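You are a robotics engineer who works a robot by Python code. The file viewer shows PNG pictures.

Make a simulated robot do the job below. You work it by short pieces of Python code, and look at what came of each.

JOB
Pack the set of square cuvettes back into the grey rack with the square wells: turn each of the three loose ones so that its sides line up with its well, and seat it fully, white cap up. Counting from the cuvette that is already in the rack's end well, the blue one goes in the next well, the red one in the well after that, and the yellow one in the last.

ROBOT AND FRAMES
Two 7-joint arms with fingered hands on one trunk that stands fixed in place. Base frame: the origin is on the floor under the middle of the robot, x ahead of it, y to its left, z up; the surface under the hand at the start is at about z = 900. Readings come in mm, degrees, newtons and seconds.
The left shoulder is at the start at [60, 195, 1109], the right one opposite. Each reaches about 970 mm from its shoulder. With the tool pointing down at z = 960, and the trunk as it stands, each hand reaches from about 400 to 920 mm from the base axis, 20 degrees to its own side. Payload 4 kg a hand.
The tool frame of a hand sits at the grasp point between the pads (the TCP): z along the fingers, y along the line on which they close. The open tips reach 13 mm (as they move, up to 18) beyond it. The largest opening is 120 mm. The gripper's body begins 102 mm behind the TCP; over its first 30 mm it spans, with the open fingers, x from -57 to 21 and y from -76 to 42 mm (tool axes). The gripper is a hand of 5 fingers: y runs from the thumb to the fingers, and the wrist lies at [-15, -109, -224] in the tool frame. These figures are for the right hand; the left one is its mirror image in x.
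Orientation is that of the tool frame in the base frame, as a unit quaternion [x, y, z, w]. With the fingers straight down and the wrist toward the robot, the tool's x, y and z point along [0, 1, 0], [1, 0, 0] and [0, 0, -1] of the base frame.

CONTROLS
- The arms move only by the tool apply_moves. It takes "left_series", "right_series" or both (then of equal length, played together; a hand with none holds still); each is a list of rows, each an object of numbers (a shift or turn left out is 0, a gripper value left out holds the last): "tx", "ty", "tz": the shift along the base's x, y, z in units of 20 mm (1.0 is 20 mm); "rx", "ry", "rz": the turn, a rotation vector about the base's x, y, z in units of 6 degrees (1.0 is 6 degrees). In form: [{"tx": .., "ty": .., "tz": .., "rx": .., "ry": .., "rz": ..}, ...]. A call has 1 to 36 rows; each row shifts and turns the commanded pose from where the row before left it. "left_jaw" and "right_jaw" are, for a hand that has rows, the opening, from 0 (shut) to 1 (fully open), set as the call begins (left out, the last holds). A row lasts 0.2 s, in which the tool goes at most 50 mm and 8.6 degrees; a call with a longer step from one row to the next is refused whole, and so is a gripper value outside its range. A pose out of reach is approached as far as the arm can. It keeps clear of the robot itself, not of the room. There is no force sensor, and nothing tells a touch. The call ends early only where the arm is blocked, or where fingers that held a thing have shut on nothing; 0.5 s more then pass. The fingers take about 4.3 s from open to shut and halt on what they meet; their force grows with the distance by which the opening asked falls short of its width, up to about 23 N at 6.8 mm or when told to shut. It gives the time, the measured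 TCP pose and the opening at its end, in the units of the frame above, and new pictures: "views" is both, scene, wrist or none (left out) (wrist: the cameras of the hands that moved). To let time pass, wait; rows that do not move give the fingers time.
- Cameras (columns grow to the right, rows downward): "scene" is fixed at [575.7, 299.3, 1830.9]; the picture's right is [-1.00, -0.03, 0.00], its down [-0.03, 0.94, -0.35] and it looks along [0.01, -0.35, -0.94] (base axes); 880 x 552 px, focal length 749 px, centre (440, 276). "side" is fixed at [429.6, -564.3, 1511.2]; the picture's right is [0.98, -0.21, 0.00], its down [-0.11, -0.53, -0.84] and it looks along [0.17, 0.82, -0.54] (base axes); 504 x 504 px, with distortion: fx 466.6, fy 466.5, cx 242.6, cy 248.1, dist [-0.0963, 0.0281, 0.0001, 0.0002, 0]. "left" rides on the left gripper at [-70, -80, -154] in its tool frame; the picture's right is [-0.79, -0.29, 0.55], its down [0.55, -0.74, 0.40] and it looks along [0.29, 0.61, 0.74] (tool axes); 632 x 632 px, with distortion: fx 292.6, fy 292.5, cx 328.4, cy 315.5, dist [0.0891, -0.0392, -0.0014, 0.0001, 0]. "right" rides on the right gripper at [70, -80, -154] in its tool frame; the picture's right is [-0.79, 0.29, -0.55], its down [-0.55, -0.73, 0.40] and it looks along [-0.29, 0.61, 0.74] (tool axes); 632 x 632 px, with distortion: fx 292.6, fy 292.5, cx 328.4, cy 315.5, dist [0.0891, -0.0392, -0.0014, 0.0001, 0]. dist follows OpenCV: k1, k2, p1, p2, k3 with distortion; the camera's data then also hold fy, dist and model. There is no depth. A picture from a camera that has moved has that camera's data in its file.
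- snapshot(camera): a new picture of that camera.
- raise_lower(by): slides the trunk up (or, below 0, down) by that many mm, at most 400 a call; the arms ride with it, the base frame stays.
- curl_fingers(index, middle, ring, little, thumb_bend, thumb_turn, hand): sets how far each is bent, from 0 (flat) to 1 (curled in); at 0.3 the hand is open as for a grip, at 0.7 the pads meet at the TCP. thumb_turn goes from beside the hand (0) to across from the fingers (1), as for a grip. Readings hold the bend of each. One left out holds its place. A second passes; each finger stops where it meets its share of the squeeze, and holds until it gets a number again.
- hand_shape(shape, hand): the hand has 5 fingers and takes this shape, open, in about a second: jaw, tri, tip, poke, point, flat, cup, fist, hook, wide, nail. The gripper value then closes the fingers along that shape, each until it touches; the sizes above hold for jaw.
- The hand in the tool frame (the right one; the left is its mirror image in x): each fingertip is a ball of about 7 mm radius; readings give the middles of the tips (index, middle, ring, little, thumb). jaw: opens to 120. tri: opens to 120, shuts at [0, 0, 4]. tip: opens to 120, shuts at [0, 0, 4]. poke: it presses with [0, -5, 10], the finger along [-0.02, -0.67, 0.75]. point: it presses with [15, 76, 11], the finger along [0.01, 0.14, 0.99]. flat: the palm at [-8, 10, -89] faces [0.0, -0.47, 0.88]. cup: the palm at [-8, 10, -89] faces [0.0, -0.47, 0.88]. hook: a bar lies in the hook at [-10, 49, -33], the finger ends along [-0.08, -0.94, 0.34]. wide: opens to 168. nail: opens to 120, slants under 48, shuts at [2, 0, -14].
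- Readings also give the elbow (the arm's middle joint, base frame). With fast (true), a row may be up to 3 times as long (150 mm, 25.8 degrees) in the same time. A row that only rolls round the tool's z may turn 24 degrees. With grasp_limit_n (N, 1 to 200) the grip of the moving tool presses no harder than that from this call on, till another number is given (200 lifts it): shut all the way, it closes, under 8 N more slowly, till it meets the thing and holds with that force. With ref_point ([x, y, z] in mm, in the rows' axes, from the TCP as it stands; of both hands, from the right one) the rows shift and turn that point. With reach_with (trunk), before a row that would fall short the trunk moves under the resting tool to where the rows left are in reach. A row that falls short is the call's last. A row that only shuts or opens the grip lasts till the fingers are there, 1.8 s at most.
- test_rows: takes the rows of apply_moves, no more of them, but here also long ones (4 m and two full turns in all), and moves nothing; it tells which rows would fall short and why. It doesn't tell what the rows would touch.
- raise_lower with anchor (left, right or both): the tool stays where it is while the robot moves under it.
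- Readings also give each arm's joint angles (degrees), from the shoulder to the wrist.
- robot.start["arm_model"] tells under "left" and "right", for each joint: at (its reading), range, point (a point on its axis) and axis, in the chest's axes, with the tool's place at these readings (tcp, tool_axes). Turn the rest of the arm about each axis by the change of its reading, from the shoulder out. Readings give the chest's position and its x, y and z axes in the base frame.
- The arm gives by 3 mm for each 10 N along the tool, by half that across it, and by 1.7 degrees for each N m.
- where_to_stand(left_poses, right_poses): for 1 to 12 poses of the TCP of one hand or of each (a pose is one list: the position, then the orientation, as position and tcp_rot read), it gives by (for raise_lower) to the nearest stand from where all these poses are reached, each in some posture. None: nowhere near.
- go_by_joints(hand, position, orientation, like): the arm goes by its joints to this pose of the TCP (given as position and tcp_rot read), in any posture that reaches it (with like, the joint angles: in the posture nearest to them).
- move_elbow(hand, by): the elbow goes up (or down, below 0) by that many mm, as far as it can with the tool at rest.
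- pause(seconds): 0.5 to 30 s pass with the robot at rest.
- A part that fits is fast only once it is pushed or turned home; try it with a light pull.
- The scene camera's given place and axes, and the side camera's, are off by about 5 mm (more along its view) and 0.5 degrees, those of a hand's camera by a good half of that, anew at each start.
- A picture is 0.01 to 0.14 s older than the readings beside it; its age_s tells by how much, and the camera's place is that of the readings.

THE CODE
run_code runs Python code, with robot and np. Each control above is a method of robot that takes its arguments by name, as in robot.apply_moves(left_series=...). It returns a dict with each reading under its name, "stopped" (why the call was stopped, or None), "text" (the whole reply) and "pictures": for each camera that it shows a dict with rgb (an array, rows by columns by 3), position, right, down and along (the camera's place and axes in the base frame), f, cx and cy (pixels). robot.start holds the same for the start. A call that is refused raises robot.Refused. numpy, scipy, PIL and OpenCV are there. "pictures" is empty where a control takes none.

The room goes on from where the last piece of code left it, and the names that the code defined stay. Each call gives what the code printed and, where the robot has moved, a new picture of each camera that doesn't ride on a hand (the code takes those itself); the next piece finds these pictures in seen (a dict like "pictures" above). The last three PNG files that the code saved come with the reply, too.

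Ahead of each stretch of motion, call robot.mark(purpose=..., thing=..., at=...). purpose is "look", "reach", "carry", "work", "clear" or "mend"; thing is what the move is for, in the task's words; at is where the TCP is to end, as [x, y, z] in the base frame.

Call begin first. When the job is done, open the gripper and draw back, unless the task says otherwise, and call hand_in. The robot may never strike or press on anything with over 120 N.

Request:
begin()

```text
The code runs in /workdir/runs/start0.
clock: 0.0
left_position: [429.8, 292.4, 1155.6]
left_tcp_rot: [0.708, 0.707, -0.001, -0.001]
left_opening: 119.8
left_shape: jaw
left_bend: [0.3, 0.3, 0.3, 0.3, 0.3, 0.97]
left_fingertips: [[-5.6, 66.3, 5.6], [11.3, 66.6, 5.4], [28.2, 67.7, 0.6], [43.3, 69.0, -18.2], [0.3, -67.0, 1.4]]
left_joint angles: [16.1, -22.7, 19.7, 129.8, -19.4, 36.2, 9.9]
left_elbow: [-37.3, 273.2, 1439.3]
right_position: [567.6, -145.3, 1159.8]
right_tcp_rot: [0.706, 0.708, -0.001, 0.0]
right_opening: 119.6
right_shape: jaw
right_bend: [0.3, 0.3, 0.3, 0.3, 0.3, 0.97]
right_fingertips: [[6.5, 66.9, 4.8], [-10.9, 67.2, 5.2], [-27.9, 67.8, -0.3], [-42.7, 68.9, -18.2], [0.2, -67.0, 2.2]]
right_joint angles: [-20.7, 4.7, 3.0, 115.2, -49.0, 40.9, 49.5]
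right_elbow: [120.0, -290.4, 1446.2]
trunk travel left (down, up): [-531.0, 59.0]
chest position: [0.4, -0.1, 1107.9]
chest axes: [[1.0, 0.0004, -0.0009], [-0.0004, 1.0, -0.0002], [0.0009, 0.0002, 1.0]]
at 0 s; pictures: scene, side
```

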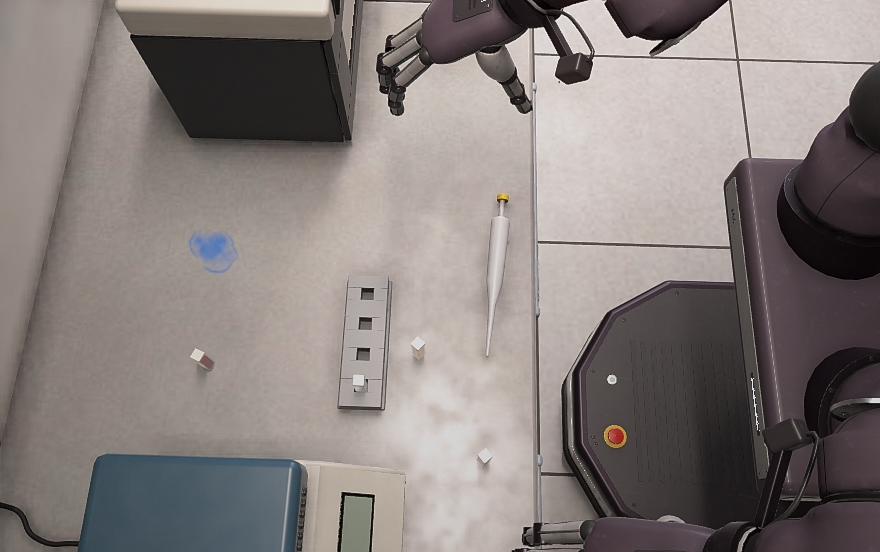

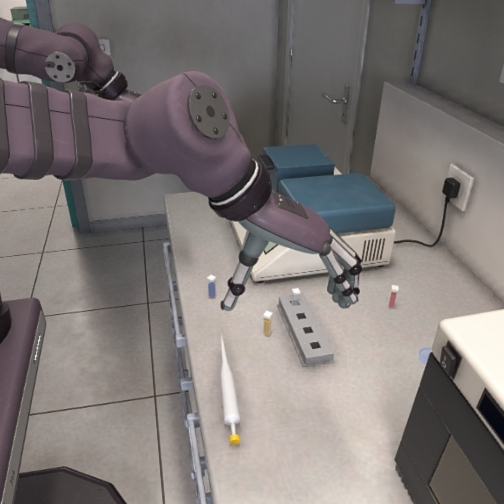

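```python
from PIL import Image
import cv2, json
S=robot.start
print(S.keys())
for k,v in S['pictures'].items():
    print(k,{a:b for a,b in v.items() if a!='rgb'})
print(S['arm_model'])
def crop(p,box,s,name):
    im=Image.fromarray(p['rgb'] if isinstance(p,dict) else p).crop(box)
    im=im.resize((im.width*s,im.height*s),Image.BICUBIC); im.save(name)
crop(S['pictures']['scene'],(320,260,520,480),5,'a.png')
crop(S['pictures']['side'],(190,260,420,380),5,'b.png')
```

```text
dict_keys(['stopped', 'text', 'clock', 'left_position', 'left_tcp_rot', 'left_opening', 'left_shape', 'left_bend', 'left_fingertips', 'left_joint angles', 'left_elbow', 'right_position', 'right_tcp_rot', 'right_opening', 'right_shape', 'right_bend', 'right_fingertips', 'right_joint angles', 'right_elbow', 'trunk travel left (down, up)', 'chest position', 'chest axes', 'pictures', 'arm_model'])
scene {'position': array([ 575.7,  299.3, 1830.9]), 'right': array([-0.9995, -0.0324,  0.    ]), 'down': array([-0.0304,  0.9375, -0.3467]), 'along': array([ 0.0112, -0.3465, -0.938 ]), 'f': 748.8, 'cx': 440.0, 'cy': 276.0, 'age_s': 0.11}
right {'position': array([ 488.4,  -75. , 1313.9]), 'right': array([ 0.291 , -0.7855,  0.5461]), 'down': array([-0.7357, -0.5486, -0.3972]), 'along': array([ 0.6116, -0.2862, -0.7376]), 'f': 292.6, 'cx': 328.4, 'cy': 315.5, 'fy': 292.5, 'dist': array([ 0.0891, -0.0392, -0.0014,  0.0001,  0.    ]), 'model': 'radial', 'age_s': 0.122}
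left {'position': array([ 350.2,  223.1, 1308.5]), 'right': array([-0.2913, -0.785 , -0.5468]), 'down': array([-0.7356,  0.5492, -0.3967]), 'along': array([ 0.6117,  0.2866, -0.7374]), 'f': 292.6, 'cx': 328.4, 'cy': 315.5, 'fy': 292.5, 'dist': array([ 0.0891, -0.0392, -0.0014,  0.0001,  0.    ]), 'model': 'radial', 'age_s': 0.104}
side {'position': array([ 429.6, -564.3, 1511.2]), 'right': array([ 0.9782, -0.2078,  0.    ]), 'down': array([-0.1129, -0.5316, -0.8394]), 'along': array([ 0.1744,  0.8211, -0.5435]), 'f': 466.6, 'cx': 242.6, 'cy': 248.1, 'fy': 466.5, 'dist': array([-0.0963,  0.0281,  0.0001,  0.0002,  0.    ]), 'model': 'radial', 'age_s': 0.114}
{'left': {'at': [16.15, -22.72, 19.7, 129.76, -19.37, 36.25, 9.9], 'range': [[-129.0, 129.0], [-84.0, 118.0], [-147.0, 147.0], [2.0, 147.0], [-164.0, 164.0], [-115.0, 115.0], [-172.0, 172.0]], 'point': [[59.1, 137.5, -155.8], [59.0, 194.4, 0.4], [19.7, 217.2, 95.8], [-37.0, 272.0, 332.5], [82.2, 267.9, 334.4], [319.8, 307.5, 270.8], [361.9, 307.5, 214.9]], 'axis': [[-0.0009, 0.3427, 0.9395], [-0.2778, 0.9024, -0.3294], [0.3718, -0.2152, -0.903], [0.037, 0.9754, -0.2173], [-0.9508, 0.1013, 0.2927], [0.1369, 0.9851, 0.1039], [-0.6026, -0.0004, 0.7981]], 'slides': [False, False, False, False, False, False, False], 'tcp': [428.6, 292.6, 47.2], 'tool_axes': [[-0.0003, 1.0, 0.0003], [1.0, 0.0003, 0.0009], [0.0009, 0.0003, -1.0]]}, 'right': {'at': [-20.66, 4.65, 2.99, 115.19, -49.0, 40.92, 49.49], 'range': [[-129.0, 129.0], [-84.0, 118.0], [-147.0, 147.0], [2.0, 147.0], [-164.0, 164.0], [-115.0, 115.0], [-172.0, 172.0]], 'point': [[59.1, -137.8, -155.8], [59.0, -194.9, 0.3], [66.9, -228.2, 100.3], [119.8, -290.7, 335.9], [226.9, -238.4, 330.0], [457.4, -160.5, 276.3], [499.5, -160.4, 220.4]], 'axis': [[0.0009, 0.3431, -0.9393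], [-0.3531, 0.8789, 0.3207], [0.0751, -0.3151, 0.9461], [-0.4012, 0.8591, 0.3179], [0.7942, 0.4991, -0.3466], [-0.6077, 0.6493, -0.4574], [0.6023, 0.0013, -0.7983]], 'slides': [False, False, False, False, False, False, False], 'tcp': [566.1, -145.2, 52.6], 'tool_axes': [[-0.0011, 1.0, 0.0008], [1.0, 0.0011, 0.0006], [0.0005, 0.0008, -1.0]]}}
at 0 s; pictures: a.png, b.png
```

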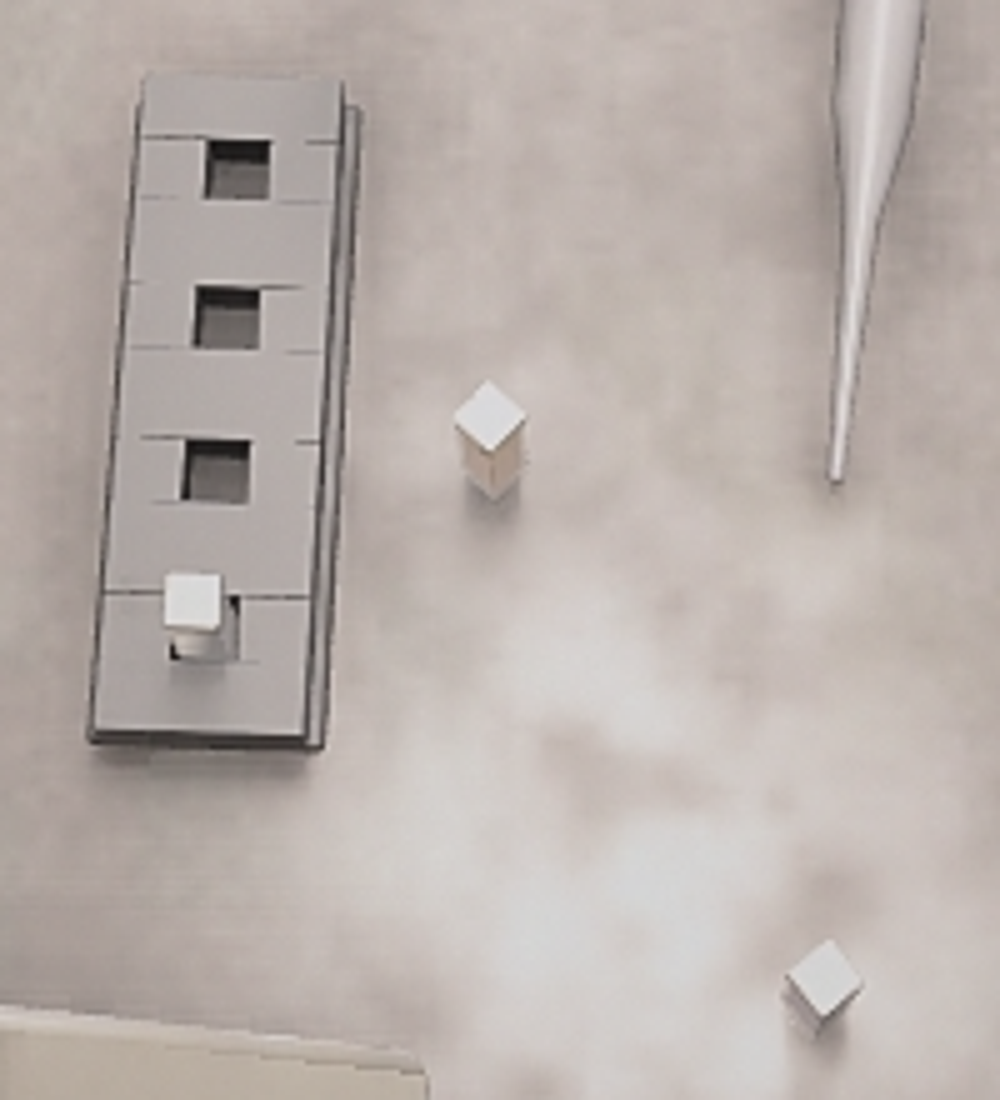

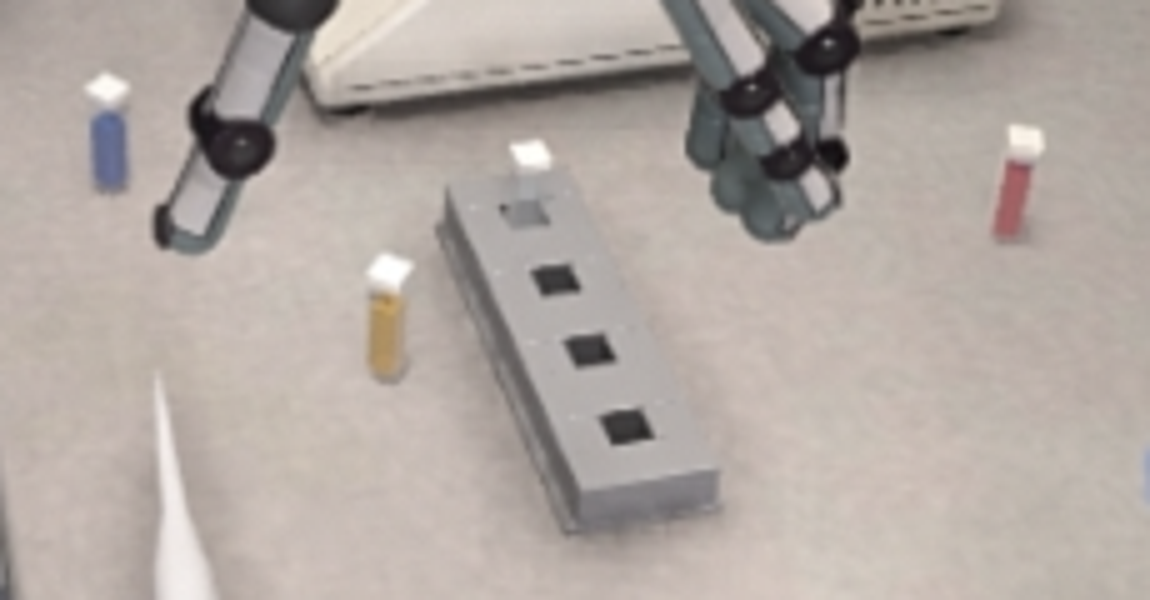

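```python
crop(S['pictures']['left'],(0,0,632,632),2,'a.png')
crop(S['pictures']['right'],(0,0,632,632),2,'b.png')
crop(S['pictures']['scene'],(180,335,230,385),16,'c.png')
```

```text
at 0 s; pictures: a.png, b.png, c.png
```

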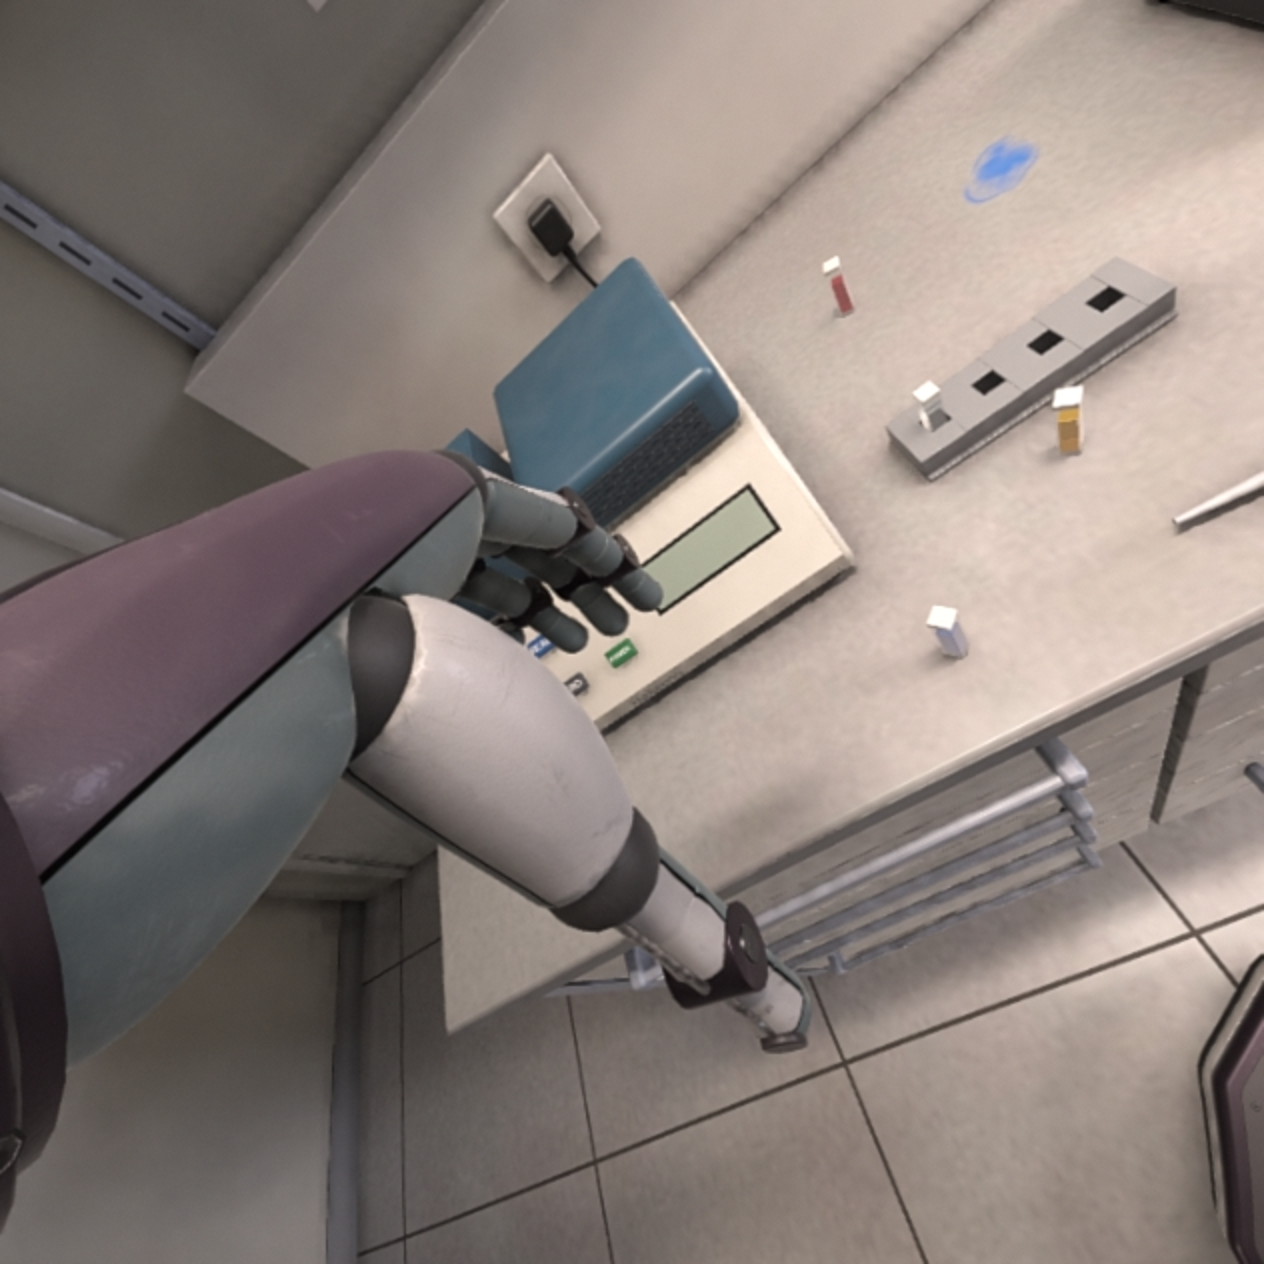

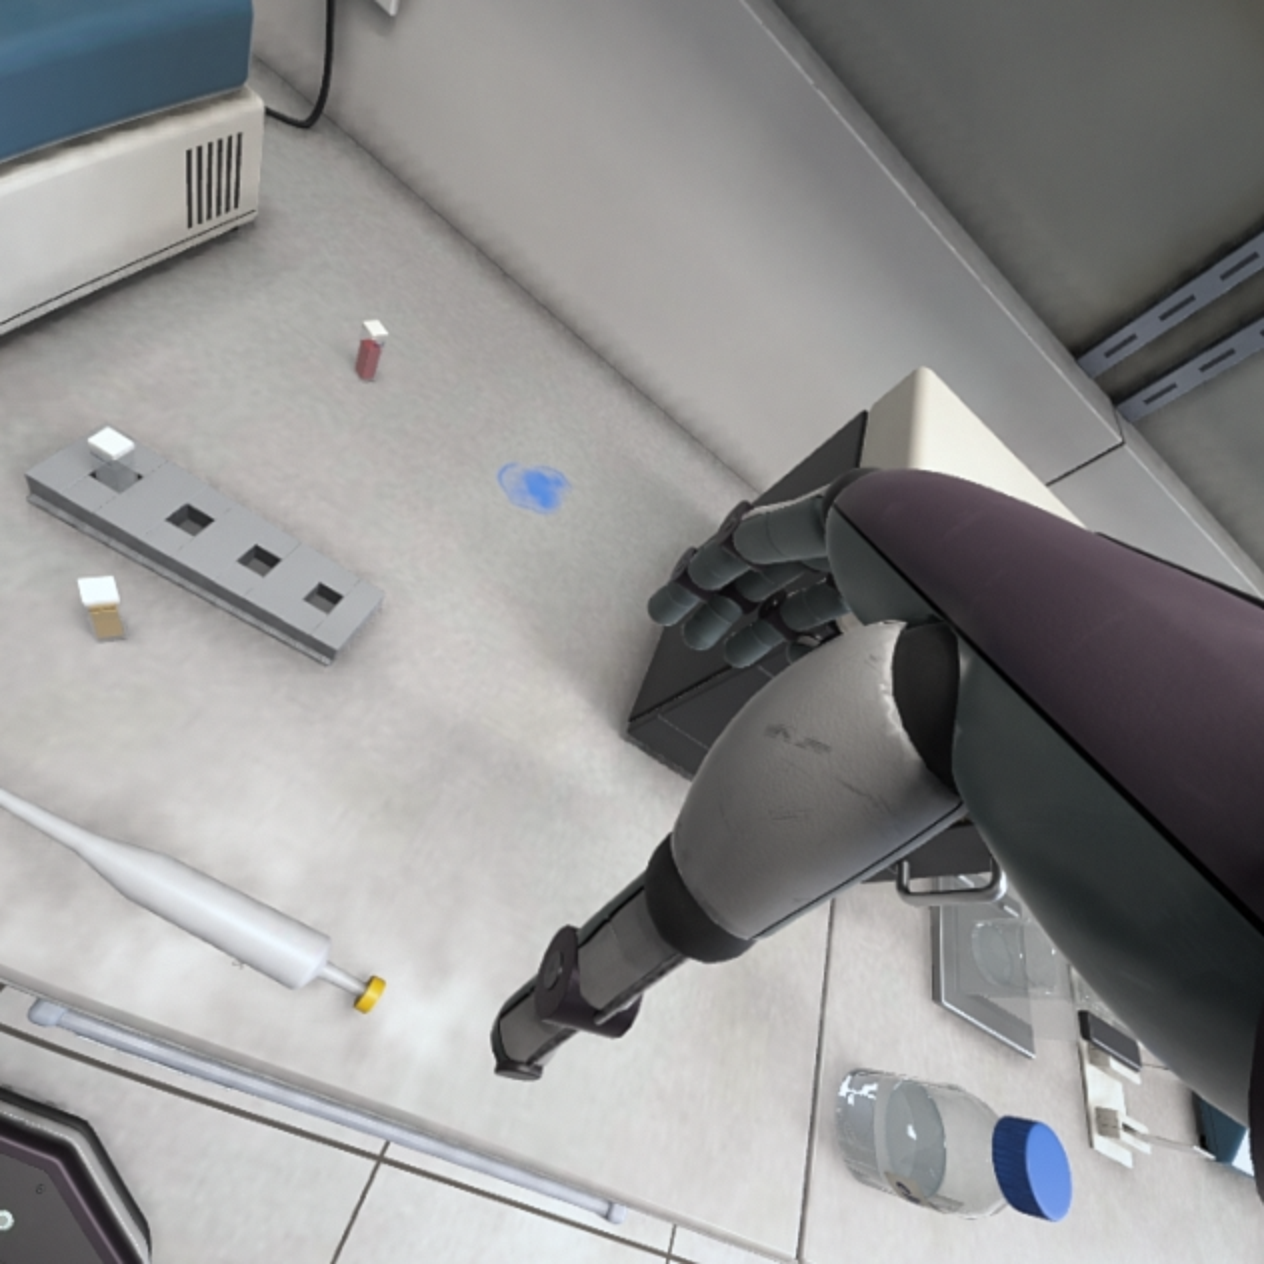

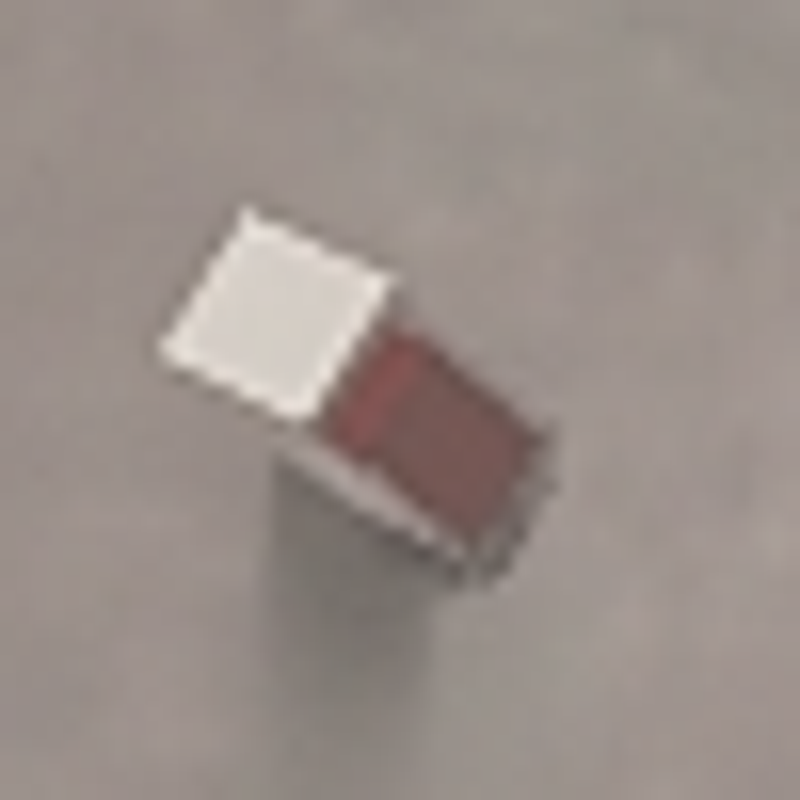

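```python
from scipy.spatial.transform import Rotation as Rot
from scipy.optimize import least_squares
from PIL import ImageDraw
def snap(cam,n=4):
    ims=[]
    for i in range(n):
        r=robot.snapshot(camera=cam); p=r['pictures'][cam]; ims.append(p['rgb'].astype(float))
    p=dict(p); p['rgb']=np.clip(np.mean(ims,0)+.5,0,255).astype(np.uint8); p['name']=cam
    return p,r
P0={}
for c in ['scene','side','left','right']:
    P0[c],r=snap(c)
print(r['text'])
def gcrop(p,box,s,name=None,pts=None,step=10,lines=None):
    im=Image.fromarray(p['rgb']).crop(box)
    im=im.resize((im.width*s,im.height*s),Image.BICUBIC)
    d=ImageDraw.Draw(im)
    for x in range((box[0]//step+1)*step,box[2],step):
        X=(x-box[0]+.5)*s; d.line([(X,0),(X,8)],fill=(255,0,0)); d.text((X+2,8),str(x),fill=(255,0,0))
    for y in range((box[1]//step+1)*step,box[3],step):
        Y=(y-box[1]+.5)*s; d.line([(0,Y),(8,Y)],fill=(255,0,0)); d.text((10,Y-5),str(y),fill=(255,0,0))
    if pts is not None:
        for u,v in pts:
            X=(u-box[0]+.5)*s;Y=(v-box[1]+.5)*s
            d.ellipse([X-2,Y-2,X+2,Y+2],fill=(0,255,0))
    if lines is not None:
        for L in lines:
            d.line([((u-box[0]+.5)*s,(v-box[1]+.5)*s) for u,v in L],fill=(0,255,0))
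    if name: im.save(name)
    return im
gcrop(P0['left'],(400,110,600,250),7,'a.png')
gcrop(P0['right'],(5,150,205,340),7,'b.png')
gcrop(P0['scene'],(330,268,440,415),9,'c.png')
```

```text
taken
at 0 s; pictures: a.png, b.png, c.png
```

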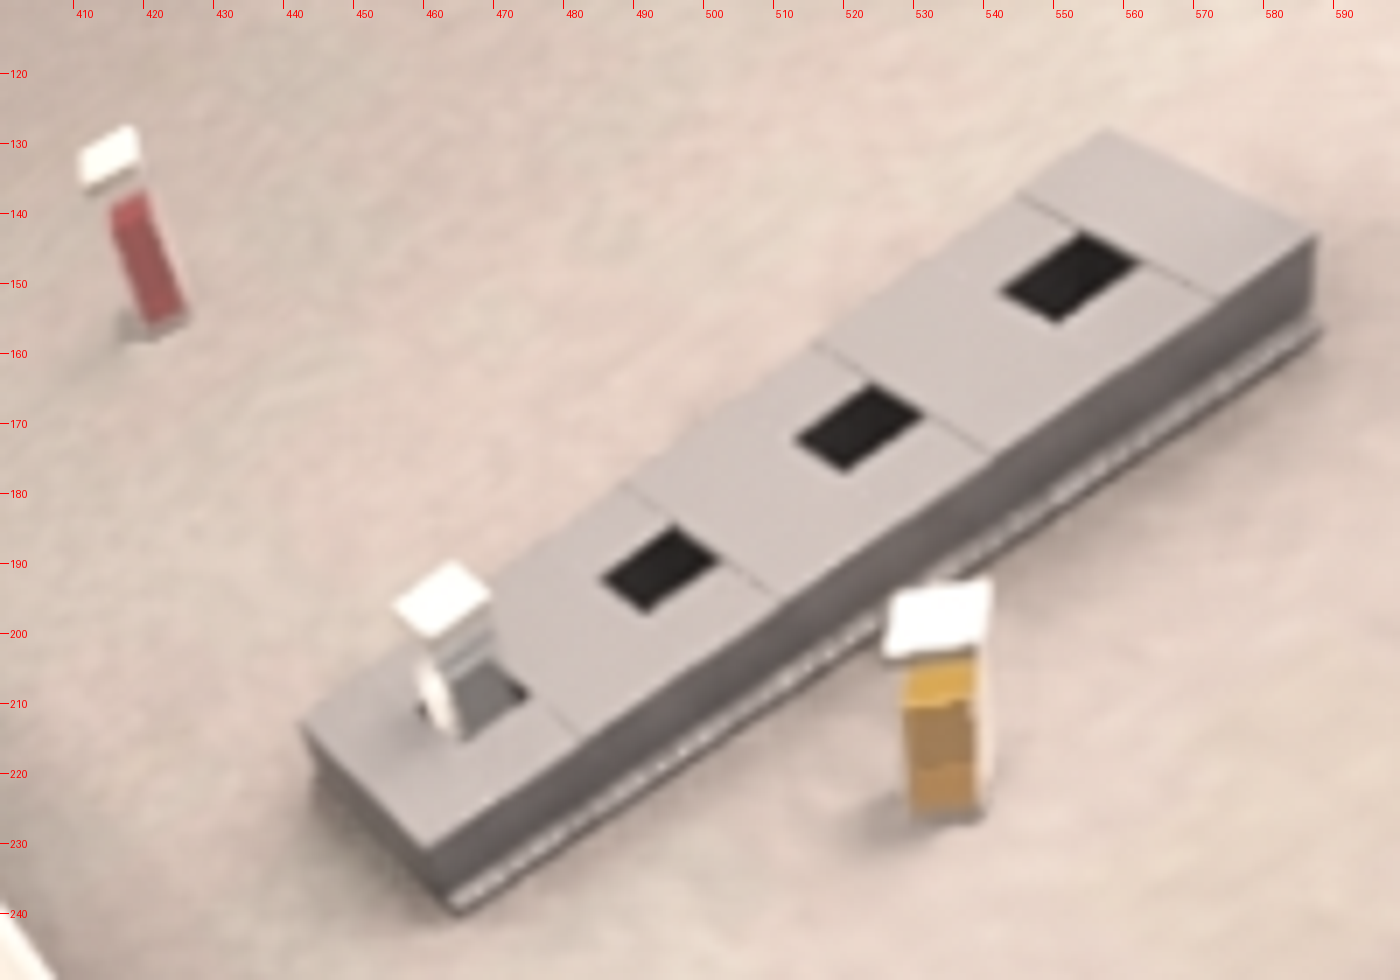

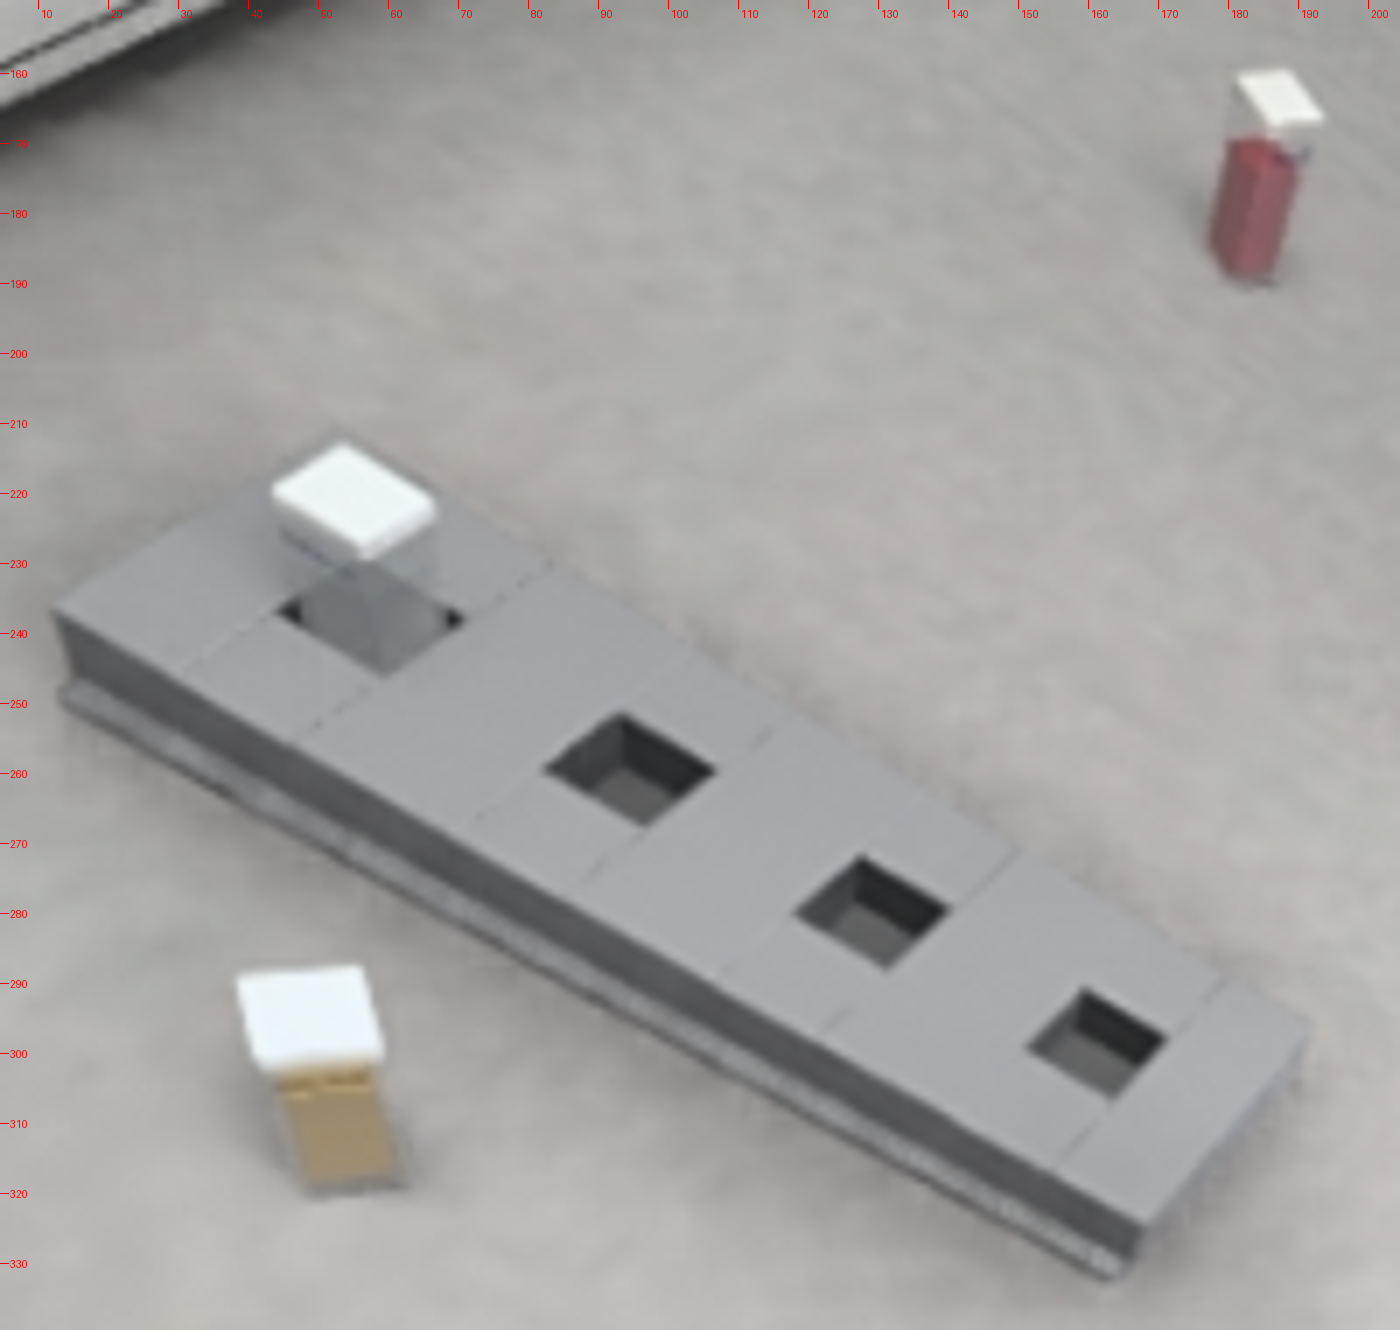

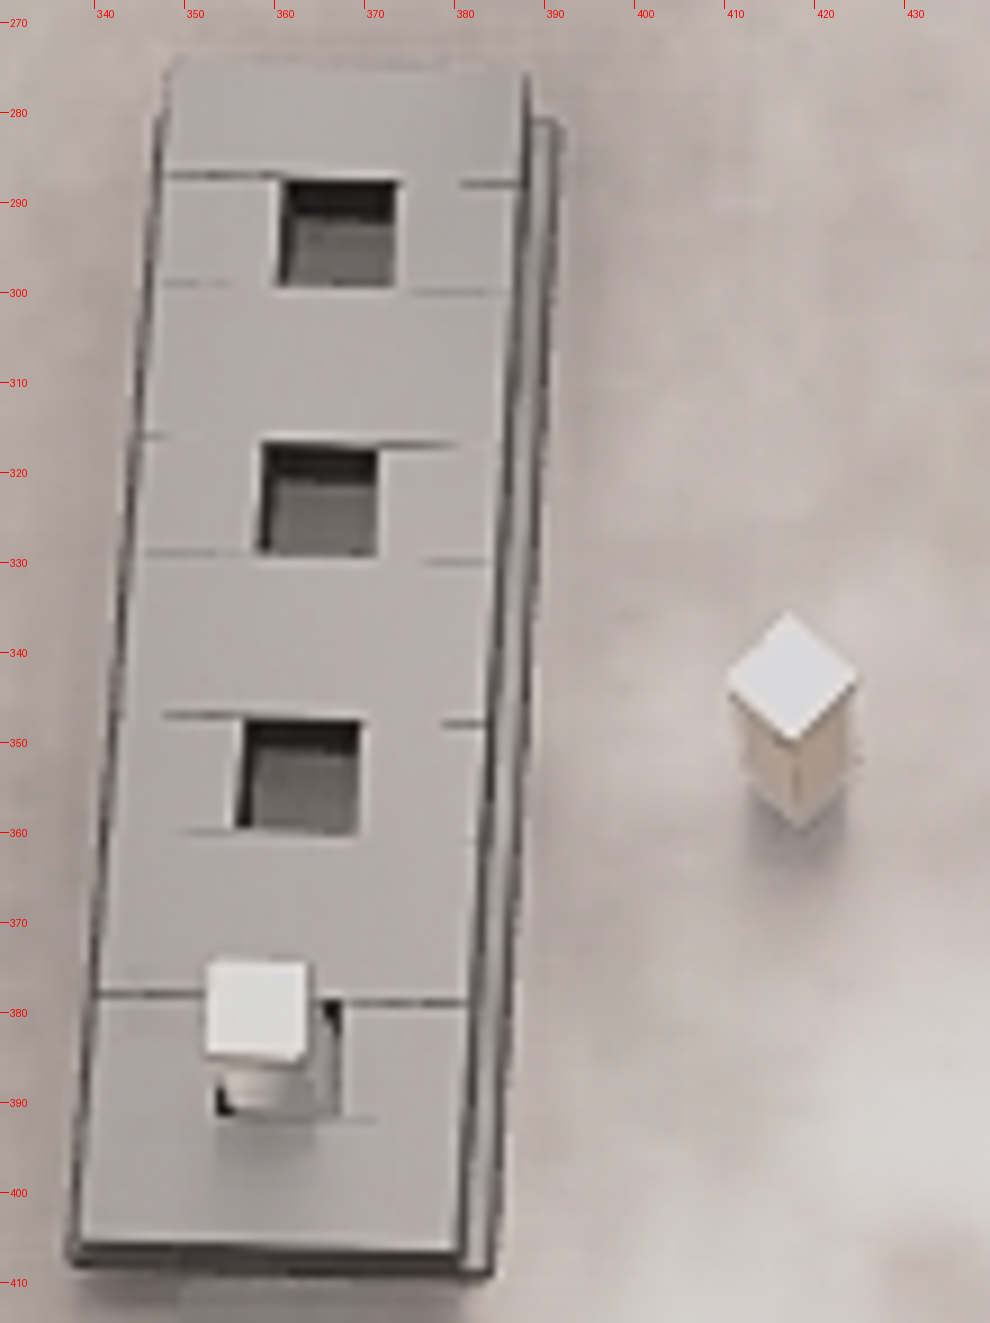

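```python
gcrop(P0['side'],(195,268,410,372),7,'a.png')
a=gcrop(P0['left'],(452,292,496,336),16); b=gcrop(P0['scene'],(464,436,508,480),16)
im=Image.new('RGB',(1408,704)); im.paste(a,(0,0)); im.paste(b,(704,0)); im.save('b.png')
gcrop(P0['scene'],(0,0,880,552),2,'c.png',step=50)
```

```text
at 0 s; pictures: a.png, b.png, c.png
```

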